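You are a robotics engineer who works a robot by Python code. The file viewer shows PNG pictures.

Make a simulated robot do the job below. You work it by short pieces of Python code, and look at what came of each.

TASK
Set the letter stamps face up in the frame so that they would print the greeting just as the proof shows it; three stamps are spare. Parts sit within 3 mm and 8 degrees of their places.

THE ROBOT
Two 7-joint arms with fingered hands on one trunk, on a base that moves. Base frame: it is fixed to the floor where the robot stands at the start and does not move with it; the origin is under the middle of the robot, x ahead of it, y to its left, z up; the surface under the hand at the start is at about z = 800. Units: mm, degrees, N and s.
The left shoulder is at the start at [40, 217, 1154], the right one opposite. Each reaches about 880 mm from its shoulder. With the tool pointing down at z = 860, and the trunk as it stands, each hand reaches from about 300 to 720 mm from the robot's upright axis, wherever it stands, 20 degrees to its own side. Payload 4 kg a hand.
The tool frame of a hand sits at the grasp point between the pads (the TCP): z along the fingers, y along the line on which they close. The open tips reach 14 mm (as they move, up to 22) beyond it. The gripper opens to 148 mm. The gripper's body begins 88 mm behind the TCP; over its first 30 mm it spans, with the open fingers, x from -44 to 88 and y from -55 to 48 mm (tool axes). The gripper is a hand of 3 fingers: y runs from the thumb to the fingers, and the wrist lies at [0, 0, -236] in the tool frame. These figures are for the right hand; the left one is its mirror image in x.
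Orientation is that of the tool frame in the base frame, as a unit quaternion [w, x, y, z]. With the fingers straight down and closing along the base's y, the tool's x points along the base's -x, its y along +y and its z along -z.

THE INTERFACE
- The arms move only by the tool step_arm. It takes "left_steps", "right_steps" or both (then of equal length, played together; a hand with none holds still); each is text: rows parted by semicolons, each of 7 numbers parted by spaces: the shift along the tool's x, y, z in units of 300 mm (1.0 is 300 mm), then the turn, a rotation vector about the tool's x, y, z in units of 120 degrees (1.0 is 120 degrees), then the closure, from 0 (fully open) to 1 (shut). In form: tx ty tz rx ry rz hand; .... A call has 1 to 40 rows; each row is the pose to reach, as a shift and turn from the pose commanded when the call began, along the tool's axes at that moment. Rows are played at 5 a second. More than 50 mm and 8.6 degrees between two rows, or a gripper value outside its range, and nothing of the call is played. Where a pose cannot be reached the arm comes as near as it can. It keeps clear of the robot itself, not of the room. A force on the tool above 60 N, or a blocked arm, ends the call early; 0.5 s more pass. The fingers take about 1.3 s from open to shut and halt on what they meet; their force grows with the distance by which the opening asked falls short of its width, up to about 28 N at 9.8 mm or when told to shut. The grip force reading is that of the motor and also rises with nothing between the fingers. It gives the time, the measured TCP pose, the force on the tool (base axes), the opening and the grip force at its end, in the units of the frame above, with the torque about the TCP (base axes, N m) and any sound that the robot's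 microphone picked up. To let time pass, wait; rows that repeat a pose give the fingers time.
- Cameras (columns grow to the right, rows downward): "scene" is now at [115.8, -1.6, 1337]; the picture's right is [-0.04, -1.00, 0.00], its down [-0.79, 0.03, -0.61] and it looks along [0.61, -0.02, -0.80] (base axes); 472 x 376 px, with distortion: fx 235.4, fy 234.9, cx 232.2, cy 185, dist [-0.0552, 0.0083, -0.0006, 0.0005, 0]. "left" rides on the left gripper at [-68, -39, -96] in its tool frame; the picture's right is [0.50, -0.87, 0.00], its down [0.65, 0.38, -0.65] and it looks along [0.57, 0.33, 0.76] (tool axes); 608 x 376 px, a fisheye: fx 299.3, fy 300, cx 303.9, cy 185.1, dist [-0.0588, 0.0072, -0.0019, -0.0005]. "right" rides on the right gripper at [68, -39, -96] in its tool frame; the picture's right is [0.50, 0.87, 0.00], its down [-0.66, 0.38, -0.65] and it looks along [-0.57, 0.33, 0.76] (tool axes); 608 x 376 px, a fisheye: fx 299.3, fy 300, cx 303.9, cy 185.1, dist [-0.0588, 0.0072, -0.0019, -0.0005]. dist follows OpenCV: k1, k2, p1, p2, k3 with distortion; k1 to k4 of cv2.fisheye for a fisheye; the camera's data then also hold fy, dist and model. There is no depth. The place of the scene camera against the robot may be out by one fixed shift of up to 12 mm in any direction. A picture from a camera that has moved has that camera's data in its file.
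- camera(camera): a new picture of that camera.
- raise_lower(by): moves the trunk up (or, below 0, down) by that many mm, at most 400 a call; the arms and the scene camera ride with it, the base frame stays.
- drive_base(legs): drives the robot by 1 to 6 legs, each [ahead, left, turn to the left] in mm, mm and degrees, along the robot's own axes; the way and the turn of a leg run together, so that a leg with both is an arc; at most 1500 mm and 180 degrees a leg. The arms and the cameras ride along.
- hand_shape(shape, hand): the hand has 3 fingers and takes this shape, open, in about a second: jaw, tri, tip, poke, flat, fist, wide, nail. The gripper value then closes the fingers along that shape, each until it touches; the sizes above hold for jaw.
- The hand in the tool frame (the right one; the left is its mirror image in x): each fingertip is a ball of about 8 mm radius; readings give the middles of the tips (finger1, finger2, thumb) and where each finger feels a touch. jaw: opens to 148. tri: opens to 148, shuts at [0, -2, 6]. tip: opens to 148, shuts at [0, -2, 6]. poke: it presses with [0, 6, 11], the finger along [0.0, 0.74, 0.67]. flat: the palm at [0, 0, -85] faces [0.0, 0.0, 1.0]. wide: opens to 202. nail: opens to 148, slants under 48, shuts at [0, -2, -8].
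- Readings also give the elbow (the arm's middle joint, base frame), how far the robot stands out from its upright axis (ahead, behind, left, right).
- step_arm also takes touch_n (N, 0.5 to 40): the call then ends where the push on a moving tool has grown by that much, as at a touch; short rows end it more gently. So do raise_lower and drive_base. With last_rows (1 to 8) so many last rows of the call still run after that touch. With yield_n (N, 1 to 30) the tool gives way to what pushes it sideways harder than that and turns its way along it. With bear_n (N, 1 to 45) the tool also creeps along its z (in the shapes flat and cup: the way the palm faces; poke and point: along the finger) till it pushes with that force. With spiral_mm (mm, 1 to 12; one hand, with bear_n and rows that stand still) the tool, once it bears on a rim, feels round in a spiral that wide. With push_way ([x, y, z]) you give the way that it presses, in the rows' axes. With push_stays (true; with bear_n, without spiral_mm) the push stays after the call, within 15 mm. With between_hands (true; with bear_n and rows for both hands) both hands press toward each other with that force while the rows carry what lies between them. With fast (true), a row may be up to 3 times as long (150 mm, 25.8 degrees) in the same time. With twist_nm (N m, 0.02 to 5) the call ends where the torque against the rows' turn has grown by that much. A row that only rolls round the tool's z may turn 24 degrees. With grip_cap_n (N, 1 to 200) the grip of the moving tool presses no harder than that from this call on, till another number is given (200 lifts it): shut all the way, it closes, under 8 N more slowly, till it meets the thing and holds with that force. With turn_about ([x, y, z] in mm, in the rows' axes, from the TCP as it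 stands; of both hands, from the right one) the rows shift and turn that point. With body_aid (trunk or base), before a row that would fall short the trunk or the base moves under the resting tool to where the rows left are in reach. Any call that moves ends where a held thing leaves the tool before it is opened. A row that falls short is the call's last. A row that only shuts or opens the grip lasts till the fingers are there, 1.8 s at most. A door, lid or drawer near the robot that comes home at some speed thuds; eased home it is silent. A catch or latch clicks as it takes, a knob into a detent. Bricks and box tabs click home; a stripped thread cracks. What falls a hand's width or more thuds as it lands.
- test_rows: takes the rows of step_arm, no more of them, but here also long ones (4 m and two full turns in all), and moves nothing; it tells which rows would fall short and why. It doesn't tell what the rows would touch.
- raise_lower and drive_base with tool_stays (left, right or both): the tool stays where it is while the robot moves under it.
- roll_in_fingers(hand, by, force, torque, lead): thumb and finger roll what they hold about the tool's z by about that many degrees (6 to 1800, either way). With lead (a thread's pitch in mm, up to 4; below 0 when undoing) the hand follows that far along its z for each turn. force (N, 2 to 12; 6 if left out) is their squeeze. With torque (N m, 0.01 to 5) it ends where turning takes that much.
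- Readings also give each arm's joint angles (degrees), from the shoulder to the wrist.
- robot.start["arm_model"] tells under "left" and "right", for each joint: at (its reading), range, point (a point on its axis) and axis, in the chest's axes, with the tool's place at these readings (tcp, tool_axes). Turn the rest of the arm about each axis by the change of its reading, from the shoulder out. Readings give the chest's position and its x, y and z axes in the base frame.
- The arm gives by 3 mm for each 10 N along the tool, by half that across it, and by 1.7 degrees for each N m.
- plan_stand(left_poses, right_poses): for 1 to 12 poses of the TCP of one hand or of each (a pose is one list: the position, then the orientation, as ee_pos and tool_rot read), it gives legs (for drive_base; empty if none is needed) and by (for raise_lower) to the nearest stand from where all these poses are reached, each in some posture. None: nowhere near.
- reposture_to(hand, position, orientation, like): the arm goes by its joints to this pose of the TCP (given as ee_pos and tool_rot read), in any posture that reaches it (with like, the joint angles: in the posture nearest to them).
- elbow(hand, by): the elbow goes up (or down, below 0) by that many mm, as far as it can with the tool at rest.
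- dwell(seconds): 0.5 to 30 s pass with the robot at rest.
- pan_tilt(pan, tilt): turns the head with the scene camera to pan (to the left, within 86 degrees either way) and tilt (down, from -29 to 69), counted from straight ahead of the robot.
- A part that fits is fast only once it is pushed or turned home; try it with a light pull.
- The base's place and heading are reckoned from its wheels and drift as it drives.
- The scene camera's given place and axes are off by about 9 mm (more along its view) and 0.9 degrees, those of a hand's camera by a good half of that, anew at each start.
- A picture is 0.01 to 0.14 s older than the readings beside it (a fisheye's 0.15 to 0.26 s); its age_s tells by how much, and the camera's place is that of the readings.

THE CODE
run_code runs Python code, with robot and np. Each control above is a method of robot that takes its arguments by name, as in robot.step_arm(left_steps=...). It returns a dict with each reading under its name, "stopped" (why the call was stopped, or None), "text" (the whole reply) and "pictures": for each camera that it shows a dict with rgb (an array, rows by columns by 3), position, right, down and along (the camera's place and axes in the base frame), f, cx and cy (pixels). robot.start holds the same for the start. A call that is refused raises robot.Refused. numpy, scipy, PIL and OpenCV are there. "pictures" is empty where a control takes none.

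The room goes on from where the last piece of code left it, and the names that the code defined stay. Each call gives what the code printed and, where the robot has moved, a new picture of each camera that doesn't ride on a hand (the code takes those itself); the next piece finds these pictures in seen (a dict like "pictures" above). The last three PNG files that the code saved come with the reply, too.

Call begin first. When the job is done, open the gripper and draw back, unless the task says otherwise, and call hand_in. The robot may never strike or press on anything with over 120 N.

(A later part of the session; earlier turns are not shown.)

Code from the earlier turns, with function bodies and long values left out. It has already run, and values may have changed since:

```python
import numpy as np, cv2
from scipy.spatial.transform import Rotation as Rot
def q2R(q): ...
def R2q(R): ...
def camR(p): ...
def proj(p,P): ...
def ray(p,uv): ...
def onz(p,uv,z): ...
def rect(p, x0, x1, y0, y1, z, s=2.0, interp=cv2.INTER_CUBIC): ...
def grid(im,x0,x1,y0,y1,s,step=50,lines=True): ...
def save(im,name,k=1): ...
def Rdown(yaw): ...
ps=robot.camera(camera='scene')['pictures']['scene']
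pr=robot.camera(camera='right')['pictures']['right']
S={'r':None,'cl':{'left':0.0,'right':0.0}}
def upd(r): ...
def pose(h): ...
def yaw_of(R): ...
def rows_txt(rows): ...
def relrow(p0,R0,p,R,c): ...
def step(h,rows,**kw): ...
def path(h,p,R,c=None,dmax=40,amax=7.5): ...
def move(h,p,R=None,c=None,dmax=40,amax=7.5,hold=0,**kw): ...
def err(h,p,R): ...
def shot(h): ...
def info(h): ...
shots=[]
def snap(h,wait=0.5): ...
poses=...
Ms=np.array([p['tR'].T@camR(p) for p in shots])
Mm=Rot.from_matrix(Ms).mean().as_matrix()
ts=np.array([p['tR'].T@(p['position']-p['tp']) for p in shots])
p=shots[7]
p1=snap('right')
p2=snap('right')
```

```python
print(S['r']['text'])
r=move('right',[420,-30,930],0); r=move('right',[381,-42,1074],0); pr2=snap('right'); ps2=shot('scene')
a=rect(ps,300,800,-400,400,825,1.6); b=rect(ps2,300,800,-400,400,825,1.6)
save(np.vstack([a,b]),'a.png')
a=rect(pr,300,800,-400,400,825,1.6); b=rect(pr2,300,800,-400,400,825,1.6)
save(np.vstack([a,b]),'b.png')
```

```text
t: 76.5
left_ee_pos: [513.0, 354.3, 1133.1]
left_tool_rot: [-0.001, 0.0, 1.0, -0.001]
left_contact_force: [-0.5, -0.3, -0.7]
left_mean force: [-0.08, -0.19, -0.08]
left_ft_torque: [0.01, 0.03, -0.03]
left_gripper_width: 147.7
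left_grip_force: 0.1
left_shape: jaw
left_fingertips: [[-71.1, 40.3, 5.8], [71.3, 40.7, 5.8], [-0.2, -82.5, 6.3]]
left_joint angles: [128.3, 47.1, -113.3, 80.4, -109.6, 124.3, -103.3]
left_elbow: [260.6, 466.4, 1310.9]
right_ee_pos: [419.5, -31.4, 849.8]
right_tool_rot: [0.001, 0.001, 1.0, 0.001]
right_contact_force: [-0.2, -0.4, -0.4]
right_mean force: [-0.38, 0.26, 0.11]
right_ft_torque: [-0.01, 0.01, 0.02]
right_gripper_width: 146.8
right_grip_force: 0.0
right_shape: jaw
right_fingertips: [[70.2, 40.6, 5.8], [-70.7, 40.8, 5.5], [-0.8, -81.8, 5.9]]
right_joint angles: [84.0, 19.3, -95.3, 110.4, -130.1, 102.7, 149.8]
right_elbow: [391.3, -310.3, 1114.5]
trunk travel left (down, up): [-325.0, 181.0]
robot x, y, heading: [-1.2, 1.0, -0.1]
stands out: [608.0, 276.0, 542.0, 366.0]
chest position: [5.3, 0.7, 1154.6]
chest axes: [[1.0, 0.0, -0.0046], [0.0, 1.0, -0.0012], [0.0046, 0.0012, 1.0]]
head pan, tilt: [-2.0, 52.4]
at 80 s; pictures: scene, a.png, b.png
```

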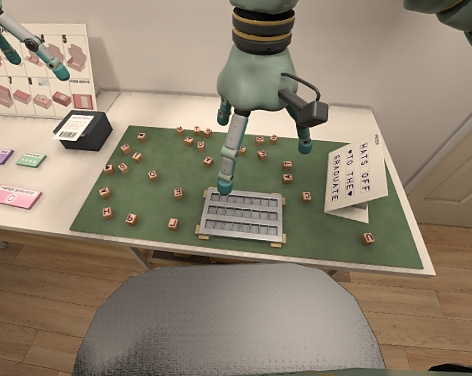

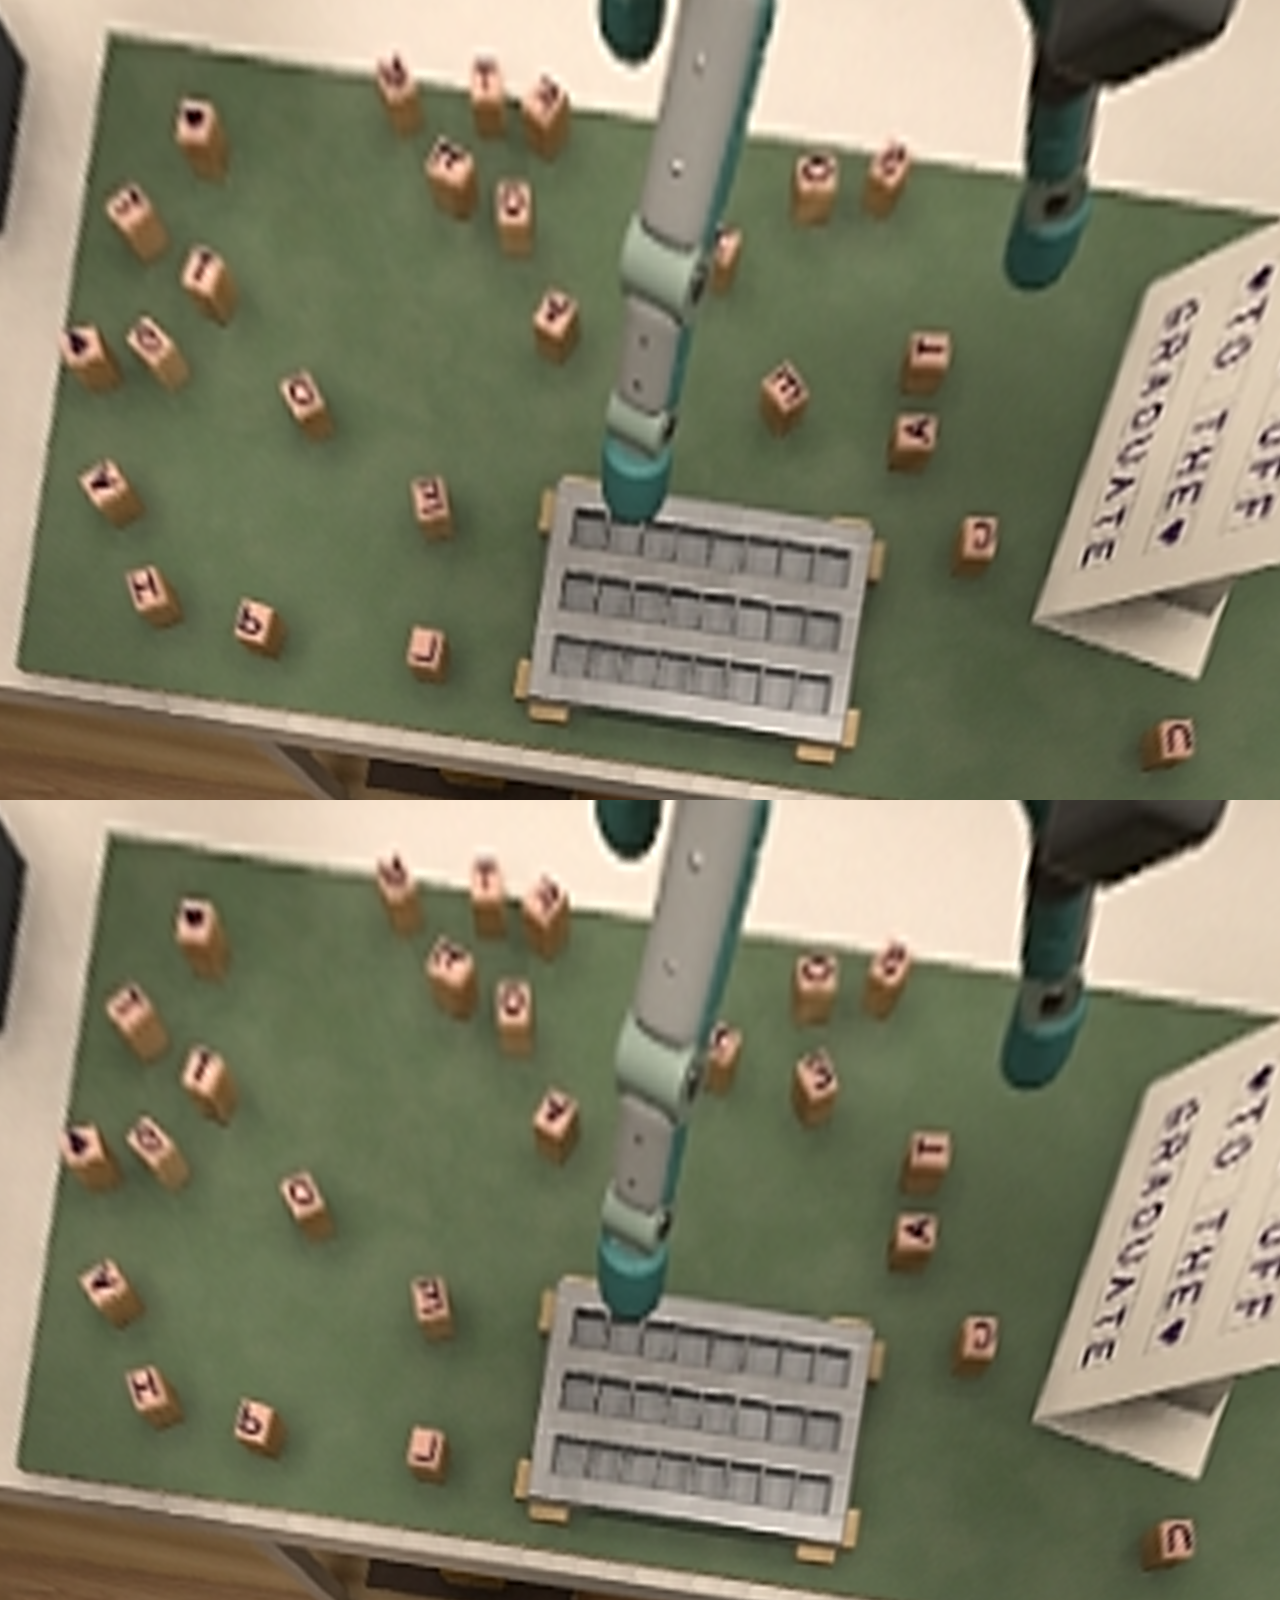

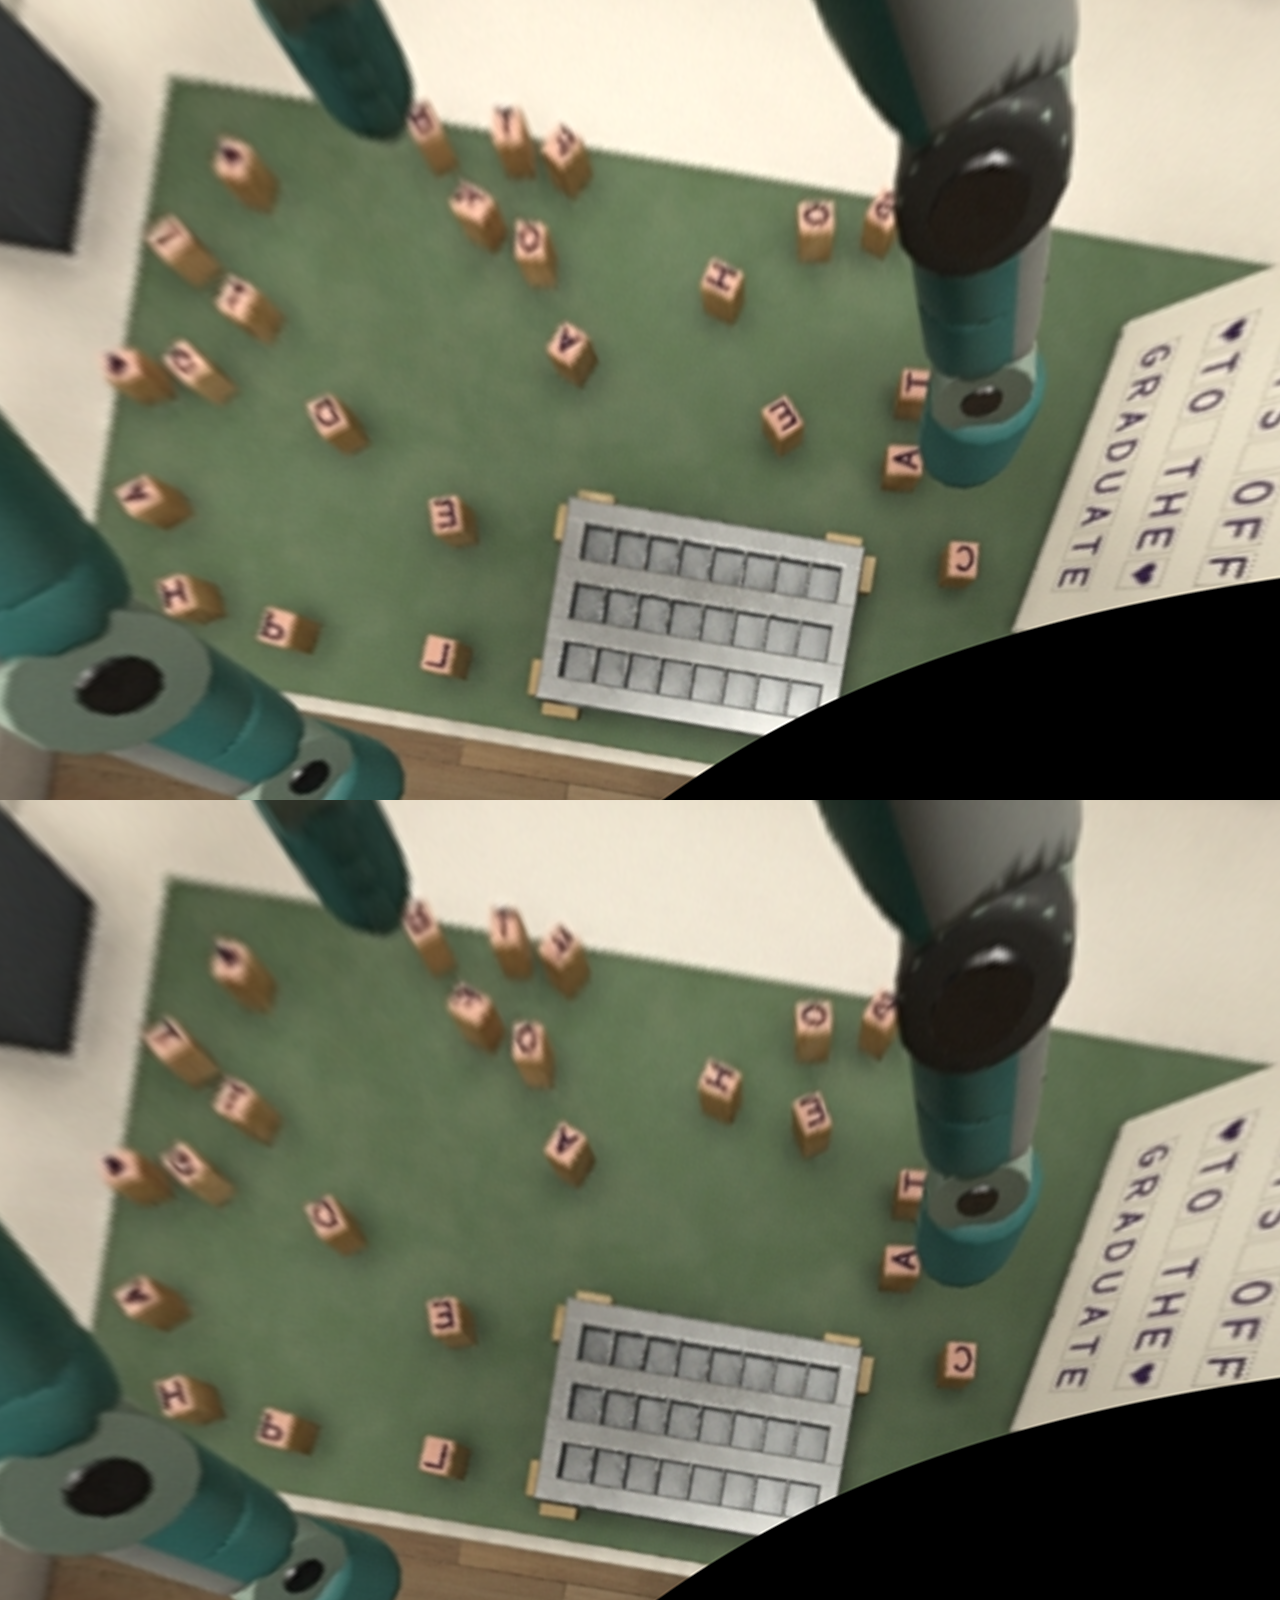

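```python
from scipy.optimize import least_squares
from scipy.ndimage import map_coordinates, gaussian_filter1d
import pickle
st=np.array([p['rgb'].astype(float)/p['rgb'].mean() for p in shots])
med=np.median(np.array([p['rgb'] for p in shots]),0).astype(np.uint8)
mopen=np.zeros((376,608),np.uint8)
polys=[[(146,66),(170,78),(170,110),(157,125),(157,180),(175,235),(200,305),(212,342),(240,335),(285,323),(287,255),(305,249),(324,256),(326,323),(410,340),(425,305),(440,245),(462,185),(465,150),(458,125),(446,90),(465,71),(490,77),(504,105),(505,130),(525,160),(523,200),(510,270),(492,330),(503,376),(118,376),(125,335),(105,265),(93,185),(96,150),(107,138),(112,95),(125,75)]]
cv2.fillPoly(mopen,[np.array(q) for q in polys],1)
vv,uu=np.mgrid[:376,:608]
circ=np.hypot(uu-303.9,vv-185.1)>296
mopen=(cv2.dilate(mopen,np.ones((5,5),np.uint8))>0)|circ
im=med.copy(); im[mopen]=im[mopen]//2+np.array([100,0,0],np.uint8)
save(im,'a.png',2)
pickle.dump(shots,open('shots0.pkl','wb'))
```

```text
at 80 s; pictures: a.png
```

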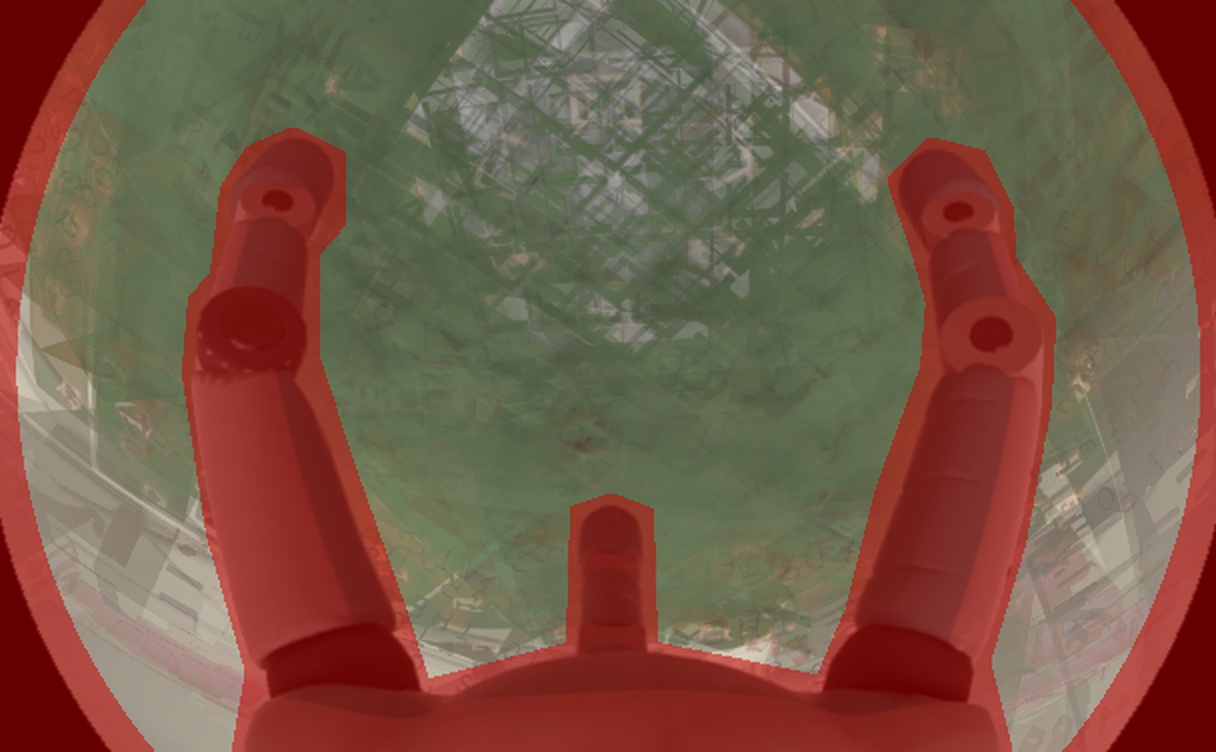

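```python
lib3=r'''
from scipy.optimize import least_squares
from scipy.ndimage import map_coordinates, gaussian_filter1d
def rotv(v): return Rot.from_rotvec(v,degrees=True).as_matrix()
def setcam(p,pos,R):
    q=dict(p); q['position']=np.array(pos,float); q['right'],q['down'],q['along']=R[:,0],R[:,1],R[:,2]; return q
def Rz(a): return Rot.from_euler('z',a,degrees=True).as_matrix()
def edge_meas(img,mask,cam,P,T,N,rng,kind='step',tl=1.5,sig=0.6):
    """img float 2D or 3D; P pts, T tangents, N normals (3D, to the 'low' side). returns uv of edge, normal, strength, ok"""
    uv=proj(cam,P); t=proj(cam,P+T*0.5)-uv; t/=np.linalg.norm(t,axis=1,keepdims=True)+1e-9
    n=np.stack([-t[:,1],t[:,0]],1); s=np.sign(((proj(cam,P+N*0.5)-uv)*n).sum(1)); n*=s[:,None]
    ds=0.25; k=np.arange(-rng-2,rng+2.001,ds); ts=np.linspace(-tl,tl,4)
    G=uv[:,None,None,:]+k[None,:,None,None]*n[:,None,None,:]+ts[None,None,:,None]*t[:,None,None,:]
    co=[G[...,1],G[...,0]]
    bad=map_coordinates(mask.astype(np.float32),co,order=0,cval=1).max((1,2))>0
    if img.ndim==2: prof=map_coordinates(img,co,order=1).mean(2)
    else: prof=np.stack([map_coordinates(img[...,c],co,order=1).mean(2) for c in range(img.shape[2])],-1)
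    if kind=='step': g=-gaussian_filter1d(prof,sig/ds,axis=1,order=1,mode='nearest')/ds
    elif kind=='ridge': g=-gaussian_filter1d(prof,1.0/ds,axis=1,order=2,mode='nearest')/ds**2
    elif kind=='mag': g=np.linalg.norm(gaussian_filter1d(prof,sig/ds,axis=1,order=1,mode='nearest')/ds,axis=-1)
    w=np.abs(k)<=rng; gg=np.where(w[None],g,-1e9); i=gg.argmax(1); a=np.arange(len(i))
    g0,g1,g2=g[a,i-1],g[a,i],g[a,i+1]; den=g0-2*g1+g2
    off=np.where(den<0,0.5*(g0-g2)/np.where(den<0,den,-1),0)
    ok=(~bad)&(g1>=g0)&(g1>=g2)&(uv[:,0]>0)
    return uv+n*(k[i]+np.clip(off,-1,1)*ds)[:,None],n,g1,ok
'''
open('lib3.py','w').write(lib3); exec(lib3)
M0=Mm; t0=np.array([68.,-39,-96])
def toolpose(p):
    Rc=camR(p)@M0.T; pc=p['position']-Rc@t0
    R=Rot.from_matrix([Rc,p['tR']]).mean().as_matrix()
    return (pc+p['tp'])/2,R
TP=[toolpose(p) for p in shots]
# frame params: cx,cy,z,phi,W,L,rowpitch,pitch,ph,pw
F=np.array([416.5,-34,810,-9.8,132,196,39,21.5,24,20.])
def frame_feats(level):
    # each: coefs so that local = A@[W,L,rowp,pitch,ph,pw] ; tangent, normal, kind
    fe=[]
    for s in (-1,1):
        for a in np.linspace(-.46,.46,22): fe.append(([s*.5,0,0,0,0,0],[0,a,0,0,0,0],(0,1,0),(s,0,0),0))
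        for a in np.linspace(-.44,.44,15): fe.append(([a,0,0,0,0,0],[0,s*.5,0,0,0,0],(1,0,0),(0,s,0),0))
    if level>0:
        for r in (-1,0,1):
            for c in np.arange(8)-3.5:
                for s in (-1,1):
                    for a in (-.2,.2):
                        fe.append(([0,0,r,0,s*.5,0],[0,0,0,c,0,a],(0,1,0),(-s,0,0),1))
                        fe.append(([0,0,r,0,a,0],[0,0,0,c,0,s*.5],(1,0,0),(0,-s,0),2))
    return [np.array(x,float) for x in zip(*fe)]
def frame_pts(F,fe):
    R=Rz(F[3]); loc=np.c_[fe[0]@F[4:10],fe[1]@F[4:10],np.zeros(len(fe[0]))]
    return F[:3]+loc@R.T, fe[2]@R.T, fe[3]@R.T
def camof(p,tp,mount,d=np.zeros(6)):
    R=rotv(d[3:])@tp[1]; return setcam(p,tp[0]+d[:3]+R@(t0+mount[:3]),R@rotv(mount[3:])@M0)
def gray(p): return np.log(p['rgb'].astype(np.float32)[...,2]+25)
use=[i for i in range(len(shots)) if i not in (13,)]
mount=np.zeros(6); D=np.zeros((len(shots),6))
for it,(level,rng) in enumerate([(0,12),(0,6),(0,3),(1,2.5),(1,1.5)]):
    fe=frame_feats(level); P,T,N=frame_pts(F,fe); obs={}
    for i in use:
        cam=camof(shots[i],TP[i],mount,D[i])
        uv,n,g,ok=edge_meas(gray(shots[i]),mopen,cam,P,T,N,rng)
        # inner edges: only far walls (wall faces the camera)
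        v=cam['position']-P; v/=np.linalg.norm(v,axis=1,keepdims=True)
        ok&=(g>0.06)&((fe[4]==0)|((v*N).sum(1)>0.2))
        obs[i]=(ok,uv[ok],n[ok])
    def res(x):
        F_=x[:10]; m=x[10:16]; P,_,_=frame_pts(F_,fe); out=[]
        for j,i in enumerate(use):
            d=x[16+6*j:22+6*j]; ok,uv,n=obs[i]
            e=((proj(camof(shots[i],TP[i],m,d),P[ok])-uv)*n).sum(1)
            sc=0.3*max(1,rng/2); out.append(np.sign(e)*np.sqrt(2*np.log1p((e/sc)**2))*0.5); out.append(d/[.7,.7,.7,.1,.1,.1])
        out.append(m/[5,5,5,1,1,1]); out.append((F_[6:]-F[6:])/1.0)
        return np.concatenate(out)
    x=np.r_[F,mount,D[use].ravel()]; s=least_squares(res,x,max_nfev=15); x=s.x
    F=x[:10]; mount=x[10:16]; D[use]=x[16:].reshape(-1,6)
    print(it,F,mount,'cost',s.cost,sum(o[0].sum() for o in obs.values()))
print(D)
cov=np.linalg.inv(s.jac.T@s.jac); print(np.sqrt(np.diag(cov))[:16])
def draw(cam,P,k=3,col=(255,0,0),im=None):
    if im is None: im=cv2.resize(cam['rgb'],None,fx=k,fy=k,interpolation=cv2.INTER_CUBIC)
    for u in proj(cam,P): cv2.circle(im,(int(round((u[0]+.5)*k-.5)),int(round((u[1]+.5)*k-.5))),2,col,-1)
    return im
save(draw(camof(shots[14],TP[14],mount,D[14]),frame_pts(F,fe)[0]),'a.png')
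save(draw(camof(shots[3],TP[3],mount,D[3]),frame_pts(F,fe)[0]),'b.png')
```

```text
0 [411.52 -39.37 812.79  -9.32 131.56 194.28  39.    21.5   24.    20.  ] [ 2.68 -4.48 -0.49  0.16  0.25 -0.49] cost 172.53392065907354 620
1 [411.43 -39.57 812.51  -9.25 131.54 194.05  39.    21.5   24.    20.  ] [ 2.81 -4.11 -0.57  0.29  0.27 -0.47] cost 68.5483505778948 751
2 [411.44 -39.56 812.48  -9.23 131.54 193.9   39.    21.5   24.    20.  ] [ 2.74 -4.08 -0.68  0.3   0.29 -0.48] cost 92.61259843401875 754
3 [411.42 -39.48 812.8   -9.21 131.61 194.27  38.72  21.38  23.51  18.97] [ 3.56 -4.56 -0.78  0.18  0.07 -0.49] cost 180.66967632256126 1604
4 [411.44 -39.46 812.9   -9.21 131.57 194.21  38.71  21.37  23.52  18.97] [ 3.6  -4.58 -0.81  0.17  0.05 -0.49] cost 205.70168950694517 1604
[[-0.34 -0.25  0.09  0.02  0.01 -0.05]
 [ 1.04 -0.45 -0.53 -0.03 -0.01 -0.04]
 [-0.13 -0.01 -0.2   0.07 -0.01  0.1 ]
 [-0.65 -0.4   0.   -0.03 -0.04  0.05]
 [ 0.22  0.14  0.62  0.03 -0.03  0.03]
 [ 0.18  0.42 -0.24  0.07 -0.03  0.02]
 [ 0.31 -0.23  0.01  0.03 -0.1  -0.01]
 [-0.24  0.06  0.78 -0.02  0.04 -0.06]
 [-0.29 -0.19 -0.02 -0.01 -0.02 -0.05]
 [ 0.24  0.3   0.18  0.04  0.07 -0.04]
 [-0.16  0.1  -0.16  0.02 -0.02  0.04]
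 [-0.17 -0.11 -0.31  0.06 -0.06  0.02]
 [ 0.51 -0.01  0.43  0.01  0.    0.05]
 [ 0.    0.    0.    0.    0.    0.  ]
 [-0.36  0.29 -0.53 -0.06  0.03 -0.04]
 [-0.17  0.34 -0.11  0.06  0.01 -0.02]]
[0.24 0.27 5.   0.21 0.37 0.55 0.11 0.06 0.1  0.13 0.37 0.39 4.97 0.05 0.05 0.21]
at 80 s; pictures: a.png, b.png
```

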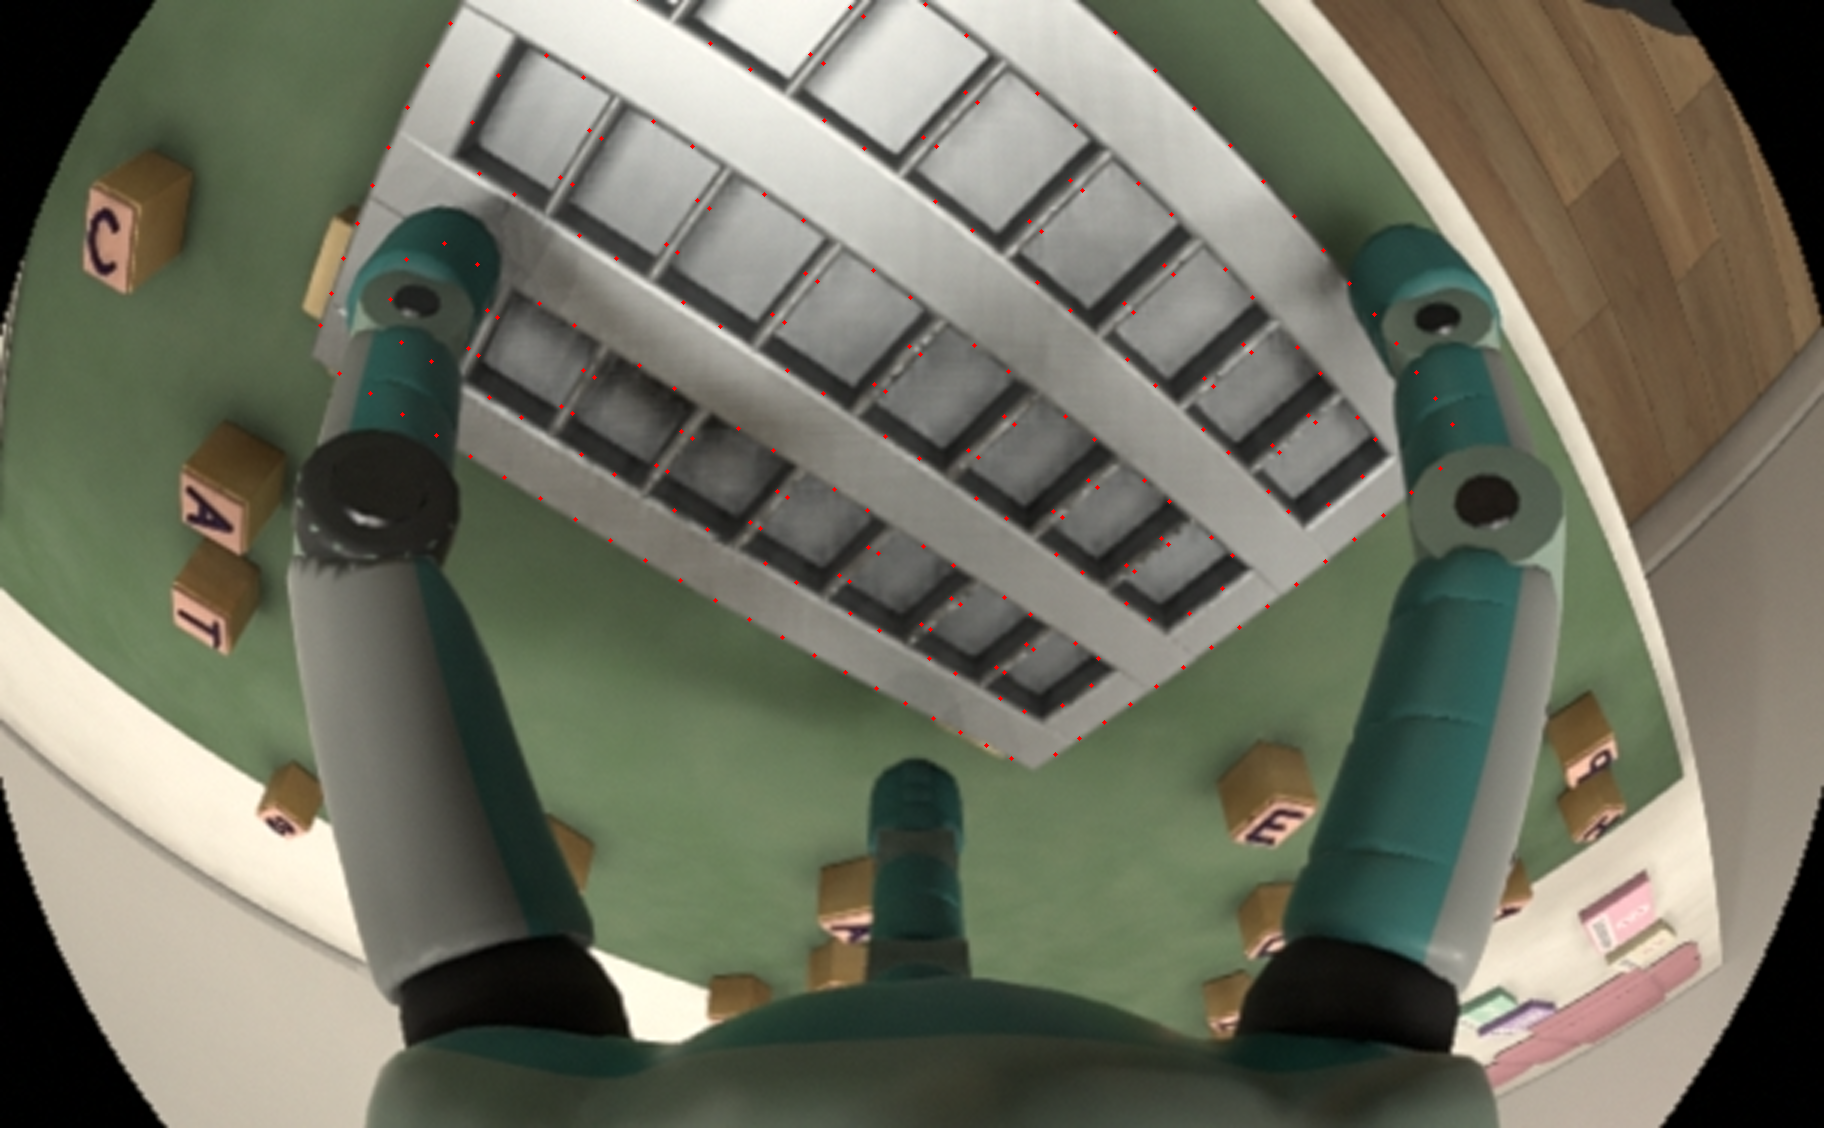

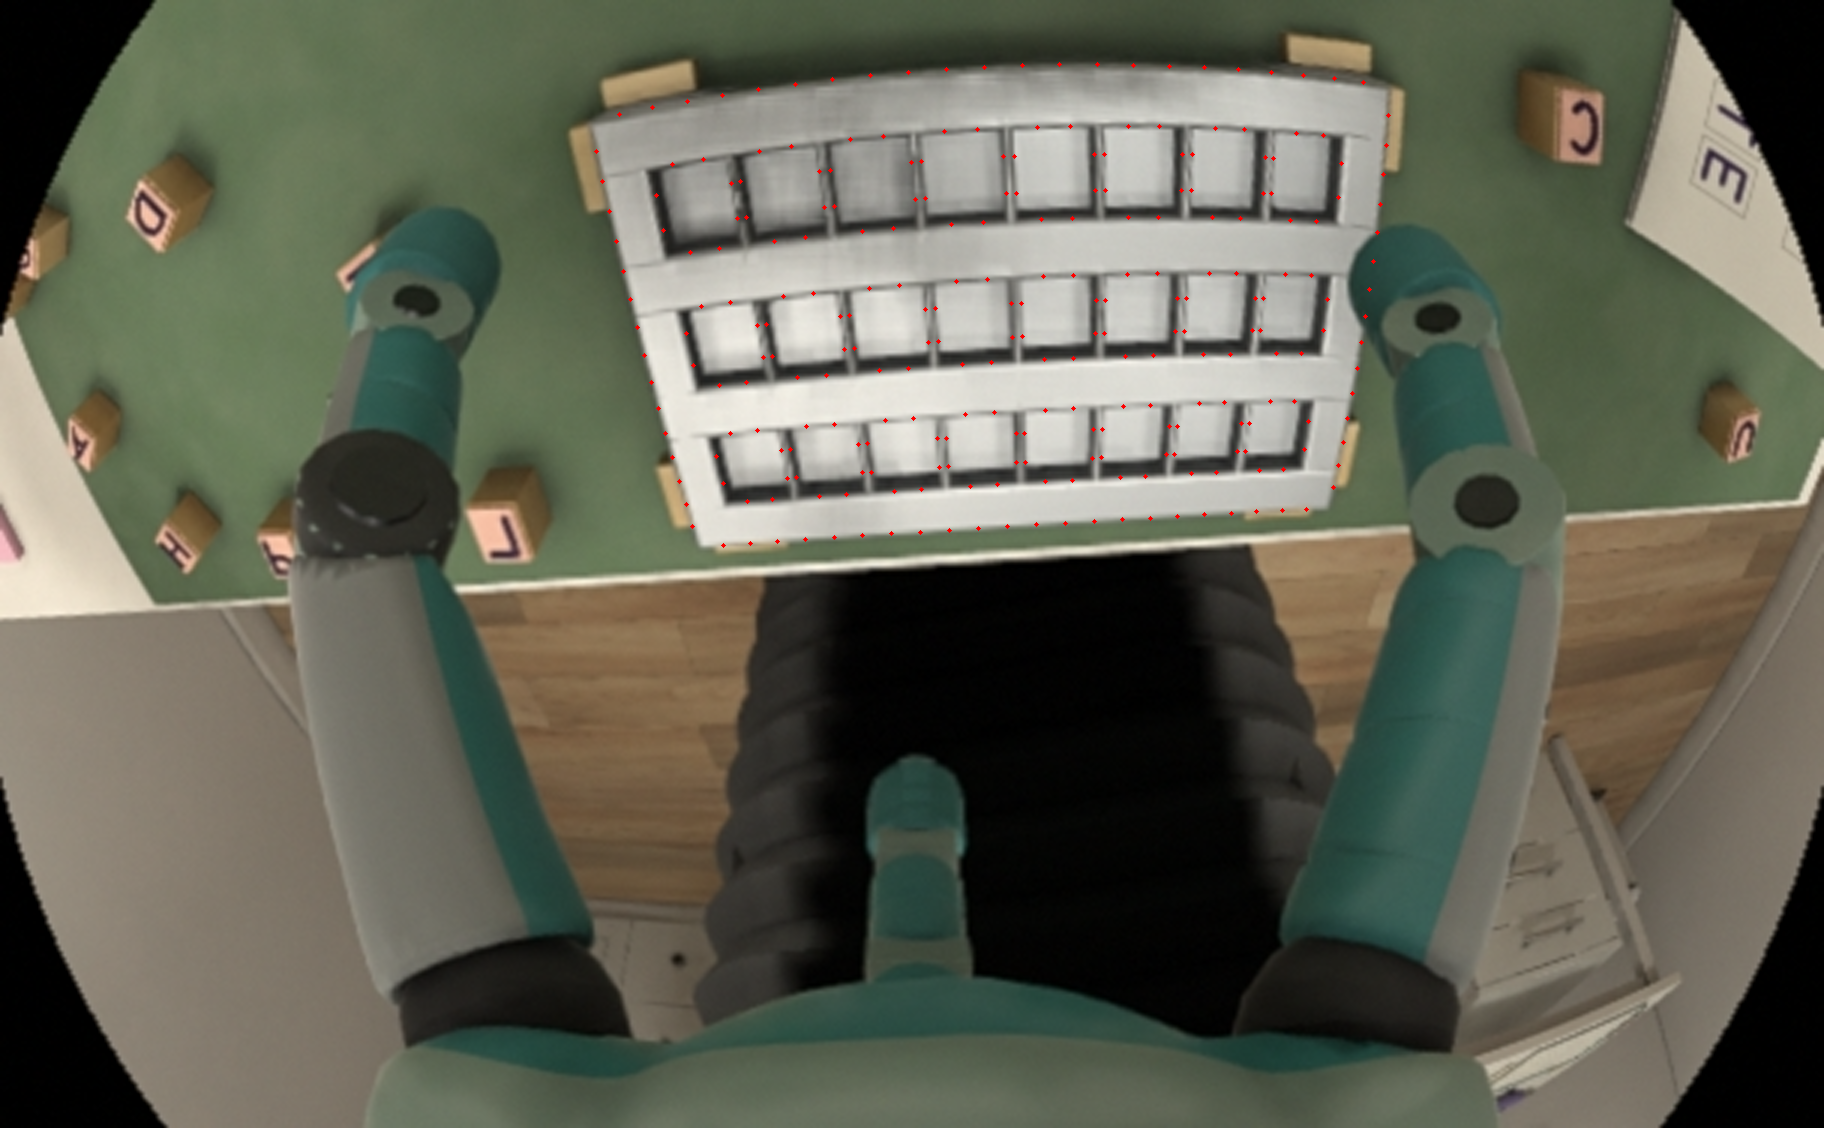

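```python
lib4=r'''
def box_feats(nt=5):
    # local coords in units of (h/2 along letter-up x, w/2 along y, height fraction: 0 top, -1 bottom)
    fe=[]
    for ax in (0,1):
        for s in (-1,1):
            for a in np.linspace(-.7,.7,nt):
                l=[0,0,0]; l[ax]=s; l[1-ax]=a; t=[0,0,0]; t[1-ax]=1; n=[0,0,0]; n[ax]=s
                fe.append((l,t,n,[0,0,1],0))
                fe.append(([l[0],l[1],-1],t,[0,0,-1],n,1))
    for sx in (-1,1):
        for sy in (-1,1):
            for a in np.linspace(-.85,-.2,nt): fe.append(([sx,sy,a],[0,0,1],[sx,0,0],[0,sy,0],2))
    return [np.array(x,float) for x in zip(*fe)]
BF=box_feats()
def box_pts(c,R,dims,fe=None):
    fe=fe or BF
    loc=fe[0]*[dims[0]/2,dims[1]/2,dims[2]]
    if len(dims)>3: 
        top=fe[4]==0; loc[top]-=fe[2][top]*dims[3]
    return c+loc@R.T
def chans(p):
    f=p['rgb'].astype(np.float32); return f[...,2], 100*(f[...,0]-f[...,1])/(f[...,0]+f[...,1]+20)
def box_obs(cam,mask,c,R,dims,rng,ch=None):
    P=box_pts(c,R,dims); T=BF[1]@R.T; N1=BF[2]@R.T; N2=BF[3]@R.T; kind=BF[4]
    v=cam['position']-P; v/=np.linalg.norm(v,axis=1,keepdims=True)
    f1=(v*N1).sum(1); f2=(v*N2).sum(1)
    B,C=ch or chans(cam)
    N=N1.copy()
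    N[kind==1]=N2[kind==1]; k2=kind==2
    N[k2]=np.where((f1[k2]<0)[:,None],N1[k2],N2[k2])
    uv,n,g,ok=edge_meas(B,mask,cam,P,T,N,rng)
    ok&=(kind==0)&(g>8)
    Nb=N.copy(); Nb[kind==1]=N1[kind==1]
    uv2,n2,g2,ok2=edge_meas(C,mask,cam,P,T,Nb,rng,sig=0.8)
    vis=np.where(kind==1,f2>0.12,(kind==2)&(f1*f2<0)&(np.maximum(f1,f2)>0.1))
    ok2&=vis&(g2>1.5)
    uv=np.where(ok[:,None],uv,uv2); n=np.where(ok[:,None],n,n2)
    return ok|ok2,uv,n
def pinkmask(im):
    f=im.astype(np.float32)+1; R,G,B=f[...,0],f[...,1],f[...,2]
    return (R>110)&(G/R<0.86)&(G/R>0.6)&(B/R>0.55)&(B/R<0.85)
def detect(cam,mask,z,maxd=330,s=3.0):
    cp=cam['position']; x0,x1,y0,y1=cp[0]-maxd,cp[0]+maxd,cp[1]-maxd,cp[1]+maxd
    q=dict(cam); im=cam['rgb'].copy(); im[mask]=(0,0,255); q['rgb']=im
    top=rect(q,x0,x1,y0,y1,z,s,cv2.INTER_LINEAR)
    m=cv2.morphologyEx(pinkmask(top).astype(np.uint8),cv2.MORPH_CLOSE,np.ones((7,7),np.uint8))
    out=[]
    for c in cv2.findContours(m,cv2.RETR_EXTERNAL,cv2.CHAIN_APPROX_NONE)[0]:
        c=c[:,0].astype(np.float32); XY=np.c_[x1-c[:,1]/s,y1-c[:,0]/s].astype(np.float32)
        (cx,cy),(a,b),ang=cv2.minAreaRect(XY)
        if a<b: a,b,ang=b,a,ang+90
        if 18<a<28 and 14<b<23: out.append((cx,cy,ang,a,b))
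    return out
def robust(e,sc): return np.sign(e)*np.sqrt(2*np.log1p((e/sc)**2))
'''
open('lib4.py','w').write(lib4); exec(lib4)
cams={i:camof(shots[i],TP[i],mount,D[i]) for i in use}
for z in (822,826,830):
    print(z)
    for i in (0,2,7,8,9,10,11,12):
        d=detect(cams[i],mopen,z)
        print('  ',i,[np.round(x,1) for x in d if np.hypot(x[0]-530,x[1]+90)<20])
```

```text
822
   0 [array([537.2, -91.4,  36.3,  22.9,  18. ])]
   2 []
   7 [array([539.4, -89.5,  35. ,  22.1,  18.9])]
   8 [array([541.3, -89.8,  34.5,  22.1,  18.4])]
   9 [array([542.1, -90.9,  33.7,  22.3,  17.9])]
   10 [array([541.1, -92.3,  33.3,  21.7,  17.7])]
   11 [array([539.4, -92.4,  34.2,  21.8,  17.8])]
   12 [array([539.5, -91.6,  34.4,  21.2,  18.2])]
826
   0 [array([533.4, -90.8,  35.7,  22.4,  17.6])]
   2 []
   7 [array([537.9, -87.1,  35. ,  21.5,  18.5])]
   8 [array([541.8, -87.4,  33.7,  21.6,  17.9])]
   9 [array([543.5, -90.2,  33.7,  21.7,  17.5])]
   10 [array([541.6, -93.2,  33.7,  21.2,  17.3])]
   11 [array([538. , -93.4,  34.2,  21.3,  17.4])]
   12 [array([537.1, -91.2,  34.4,  20.8,  17.8])]
830
   0 [array([529.8, -90.3,  36.2,  21.9,  17.2])]
   2 []
   7 [array([536.4, -84.8,  35.1,  21.1,  18.2])]
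   8 [array([542.2, -85. ,  33.2,  21.2,  17.4])]
   9 [array([544.9, -89.4,  33.7,  21.2,  17.1])]
   10 [array([542.2, -94.2,  33.7,  20.7,  17. ])]
   11 [array([536.5, -94.4,  34.3,  21. ,  17. ])]
   12 [array([534.8, -90.9,  34.4,  20.3,  17.3])]
at 80 s; pictures: none, as the robot has not moved
```

```python
ids=[i for i in use if i<13]
dets=[]
for i in ids:
    for d in detect(cams[i],mopen,821,maxd=200):
        dets.append((i,)+d)
cl=[]
for d in dets:
    for c in cl:
        if np.hypot(c[0][1]-d[1],c[0][2]-d[2])<8: c.append(d); break
    else: cl.append([d])
cl=[c for c in cl if len(c)>=2]
def meanang(a): return np.degrees(np.angle(np.exp(2j*np.radians(a)).mean()))/2
B0=np.array([[np.median([d[1] for d in c]),np.median([d[2] for d in c]),meanang([d[3] for d in c])] for c in cl]); print(B0,[len(c) for c in cl])
dims=np.array([22,18,20,0.3]); zt=821.; Bx=B0.copy()
for rng in (3,2,1.5):
    ob=[]
    for k in range(len(Bx)):
        for i in ids:
            if np.linalg.norm(cams[i]['position'][:2]-Bx[k,:2])<200:
                ok,uv,n=box_obs(cams[i],mopen,np.r_[Bx[k,:2],zt],Rz(Bx[k,2]),dims,rng)
                if ok.sum()>15: ob.append((k,i,ok,uv[ok],n[ok]))
    def res(x,sc=True):
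        B=x[5:].reshape(-1,3); out=[]
        for k,i,ok,uv,n in ob:
            e=((proj(cams[i],box_pts(np.r_[B[k,:2],x[4]],Rz(B[k,2]),x[:4])[ok])-uv)*n).sum(1)
            out.append(robust(e,0.5) if sc else e)
        return np.concatenate(out)
    s=least_squares(res,np.r_[dims,zt,Bx.ravel()],max_nfev=15); dims=s.x[:4]; zt=s.x[4]; Bx=s.x[5:].reshape(-1,3)
    print(dims,zt,len(ob),np.median(np.abs(res(s.x,False))))
print(Bx)
im=None
for k in range(len(Bx)): im=draw(cams[7],box_pts(np.r_[Bx[k,:2],zt],Rz(Bx[k,2]),dims),k=6,im=im)
save(im[600:1700,1200:2800],'a.png')
B,C=chans(shots[7]); save(np.hstack([np.clip(B[100:280,200:460],0,255),np.clip(C[100:280,200:460]*6+100,0,255)]).astype(np.uint8),'b.png',3)
```

```text
[[ 450.69 -205.87   -3.25]
 [ 513.03 -167.35   89.12]
 [ 539.8   -91.08   34.49]
 [ 584.42   44.54  -34.08]
 [ 648.74   68.93   -2.14]
 [ 666.25  101.24   90.  ]
 [ 389.12  123.63  -14.99]
 [ 626.33  -51.72   65.75]
 [ 562.12 -176.07   88.04]
 [ 671.29 -153.59  -30.12]
 [ 665.99 -110.37  -86.71]] [3, 3, 11, 7, 2, 2, 2, 6, 4, 3, 2]
[22.02 17.92 21.51  0.4 ] 819.8773379369339 32 0.18728362279607702
[22.   17.91 21.56  0.4 ] 819.9276658200532 33 0.17677140425817697
[22.   17.91 21.57  0.4 ] 819.9286222981328 34 0.17737456328454543
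[[      451.14      -208.          -2.88]
 [      514.06      -170.07        86.76]
 [      540.88       -91.79        33.77]
 [      586.4         46.22       -31.43]
 [      652.15        70.62        -3.  ]
 [ -4864330.31 -16071772.19  -6326848.53]
 [      387.34       126.41       -11.9 ]
 [      628.69       -51.9         64.65]
 [      562.62      -178.4         86.57]
 [      674.11      -155.92       -29.98]
 [      669.29      -112.08       -87.14]]
at 80 s; pictures: a.png, b.png
```

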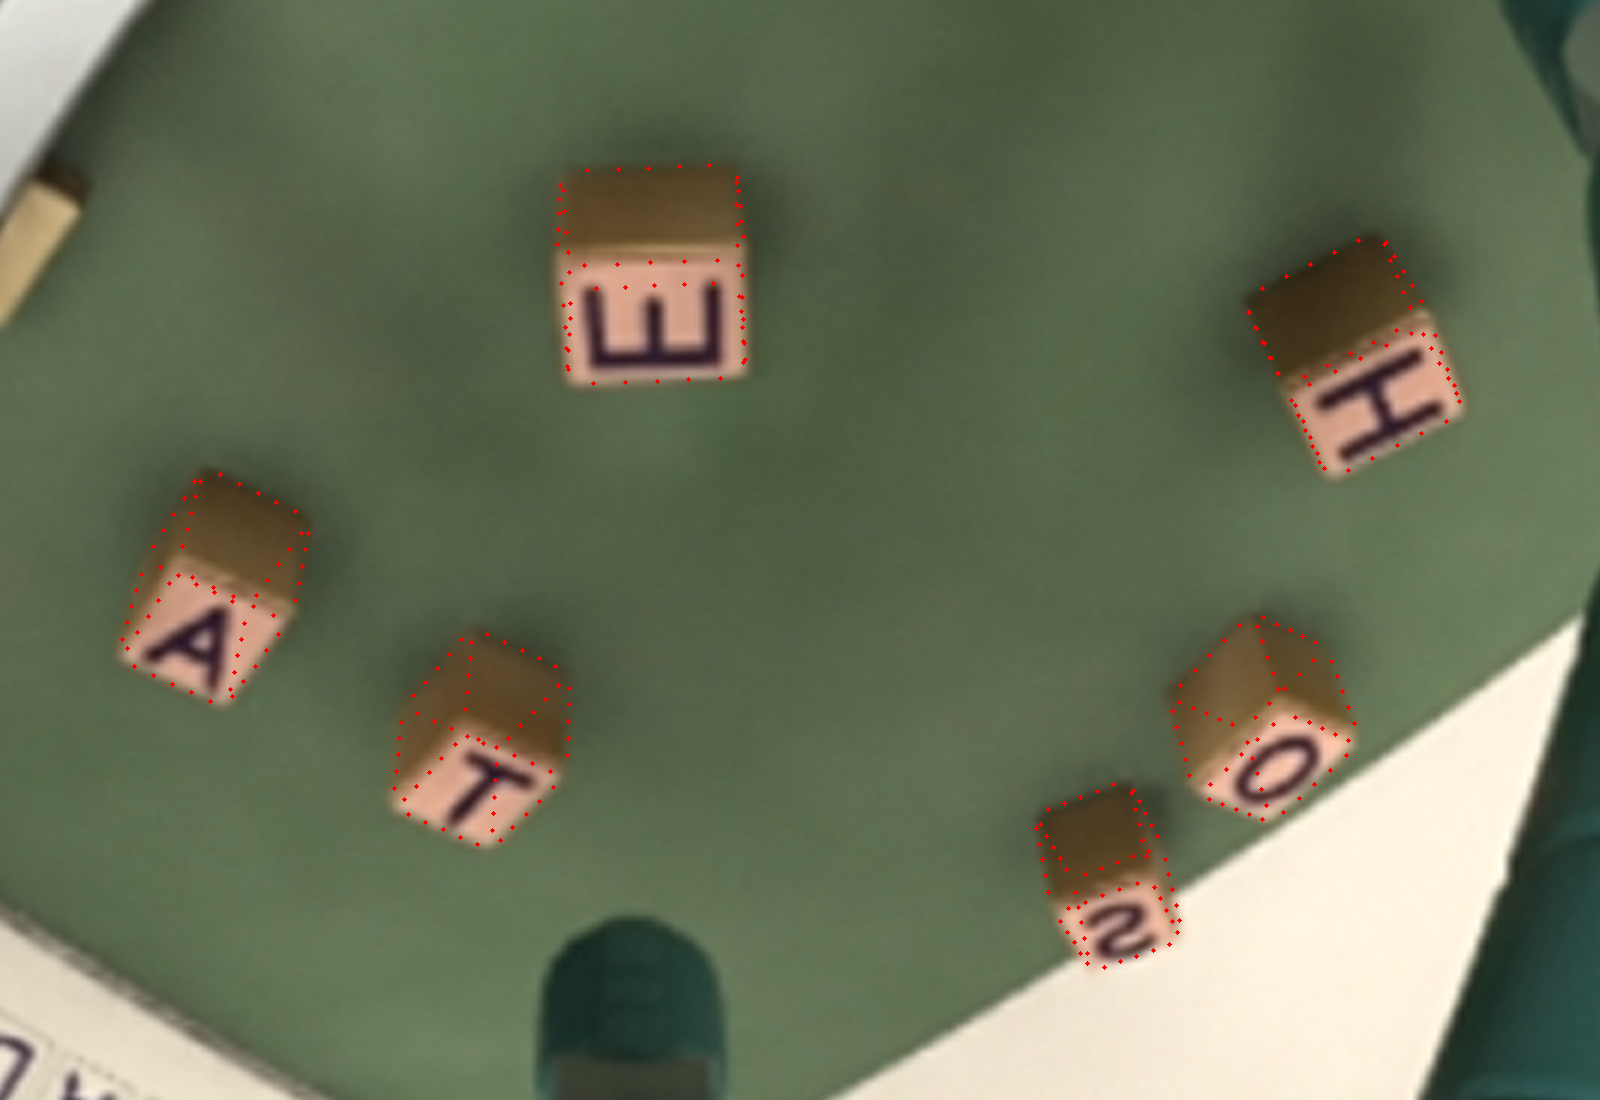

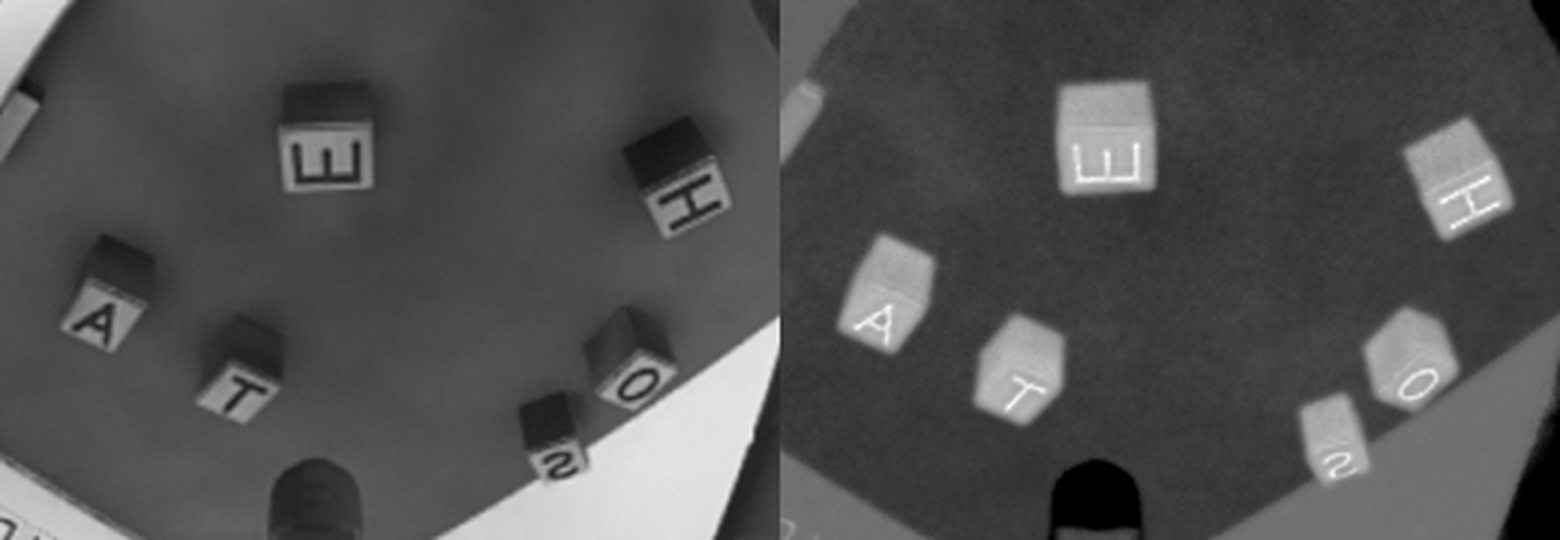

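```python
n0=len(shots)
def tiltR(yaw,ax,ang): return rotv(np.array(ax,float)*ang)@Rdown(yaw)
for P,R in [([420,-30,940],tiltR(60,[1,0,0],-25)),([420,-30,930],tiltR(60,[1,0,0],25)),([420,-40,930],tiltR(100,[0,1,0],-20)),([450,-40,930],tiltR(130,[0,1,0],22)),([400,-40,930],tiltR(20,[0,1,0],-22)),([430,-40,930],tiltR(0,[0,1,0],20))]:
    r=move('right',P,R); p=snap('right'); print(err('right',P,R))
move('right',[530,-60,900],0,c=0.75); move('right',[530,-60,830],0,hold=1)
info('right')
r=move('right',[530,-60,806],0,dmax=1.5,touch_n=2.0); print(r['text'])
```

```text
(array([ 0.2, -0.7,  1.3]), array([ 0.22, -0.3 , -0.21]))
(array([-0.1, -0.2, -0.1]), array([0.04, 0.22, 0.2 ]))
(array([ 1.1, -0.3,  0.7]), array([0.25, 0.06, 0.24]))
(array([-1.4, -0.4,  2.5]), array([-0.03, -0.13, -0.1 ]))
(array([ 0.6,  2. , -2.2]), array([-0.28, -0.18, -0.34]))
(array([ 0. , -0.4,  0.1]), array([-0.17, -0.04,  0.38]))
right t 98.9 pos [531.3 -60.4 829.8] yaw 0.2 tilt [0.34 0.12] w 34.2 gf 0.1 F [0.4, -0.6, 0.1] J [84.5, 18.4, -97.3, 85.4, -124.2, 96.2, 128.5]
STOPPED: stopped in row 7 (right hand): the force on the tool changed by as much as was asked; the commanded pose now lies on the row's line, as far along as the tool got
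t: 100.8
left_ee_pos: [512.9, 354.3, 1133.1]
left_tool_rot: [-0.001, 0.0, 1.0, -0.001]
left_contact_force: [0.5, -0.8, 0.6]
left_ft_torque: [0.01, 0.0, -0.02]
left_gripper_width: 147.7
left_grip_force: 0.1
left_shape: jaw
left_fingertips: [[-71.1, 40.3, 5.8], [71.3, 40.7, 5.8], [-0.2, -82.5, 6.3]]
left_joint angles: [128.3, 47.1, -113.3, 80.4, -109.6, 124.3, -103.3]
left_elbow: [257.9, 464.7, 1313.7]
right_ee_pos: [530.5, -59.0, 822.9]
right_tool_rot: [0.002, 0.0, 1.0, 0.0]
right_contact_force: [-0.1, 0.0, 1.3]
right_ft_torque: [-0.01, -0.01, 0.0]
right_gripper_width: 37.6
right_grip_force: 0.0
right_shape: jaw
right_fingertips: [[23.1, 13.1, 5.3], [-23.7, 13.0, 6.1], [0.3, -27.6, 6.1]]
right_touch: [-, [-21.5, 13.6, 14.9], -]
right_joint angles: [83.7, 18.2, -97.5, 85.1, -124.5, 95.7, 128.9]
right_elbow: [395.3, -302.7, 1113.8]
right joints allow a turn about the tool's z of: [60.0, -300.0]
trunk travel left (down, up): [-325.0, 180.0]
robot x, y, heading: [-1.2, 1.0, -0.1]
stands out: [608.0, 276.0, 542.0, 369.0]
chest position: [6.4, 1.1, 1154.8]
chest axes: [[1.0, 0.0, -0.0047], [0.0, 1.0, -0.0012], [0.0047, 0.0012, 1.0]]
head pan, tilt: [-2.0, 52.4]
stopped in row 7 (right hand): the force on the tool changed by as much as was asked; the commanded pose now lies on the row's line, as far along as the tool got
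at 101 s; pictures: scene
```

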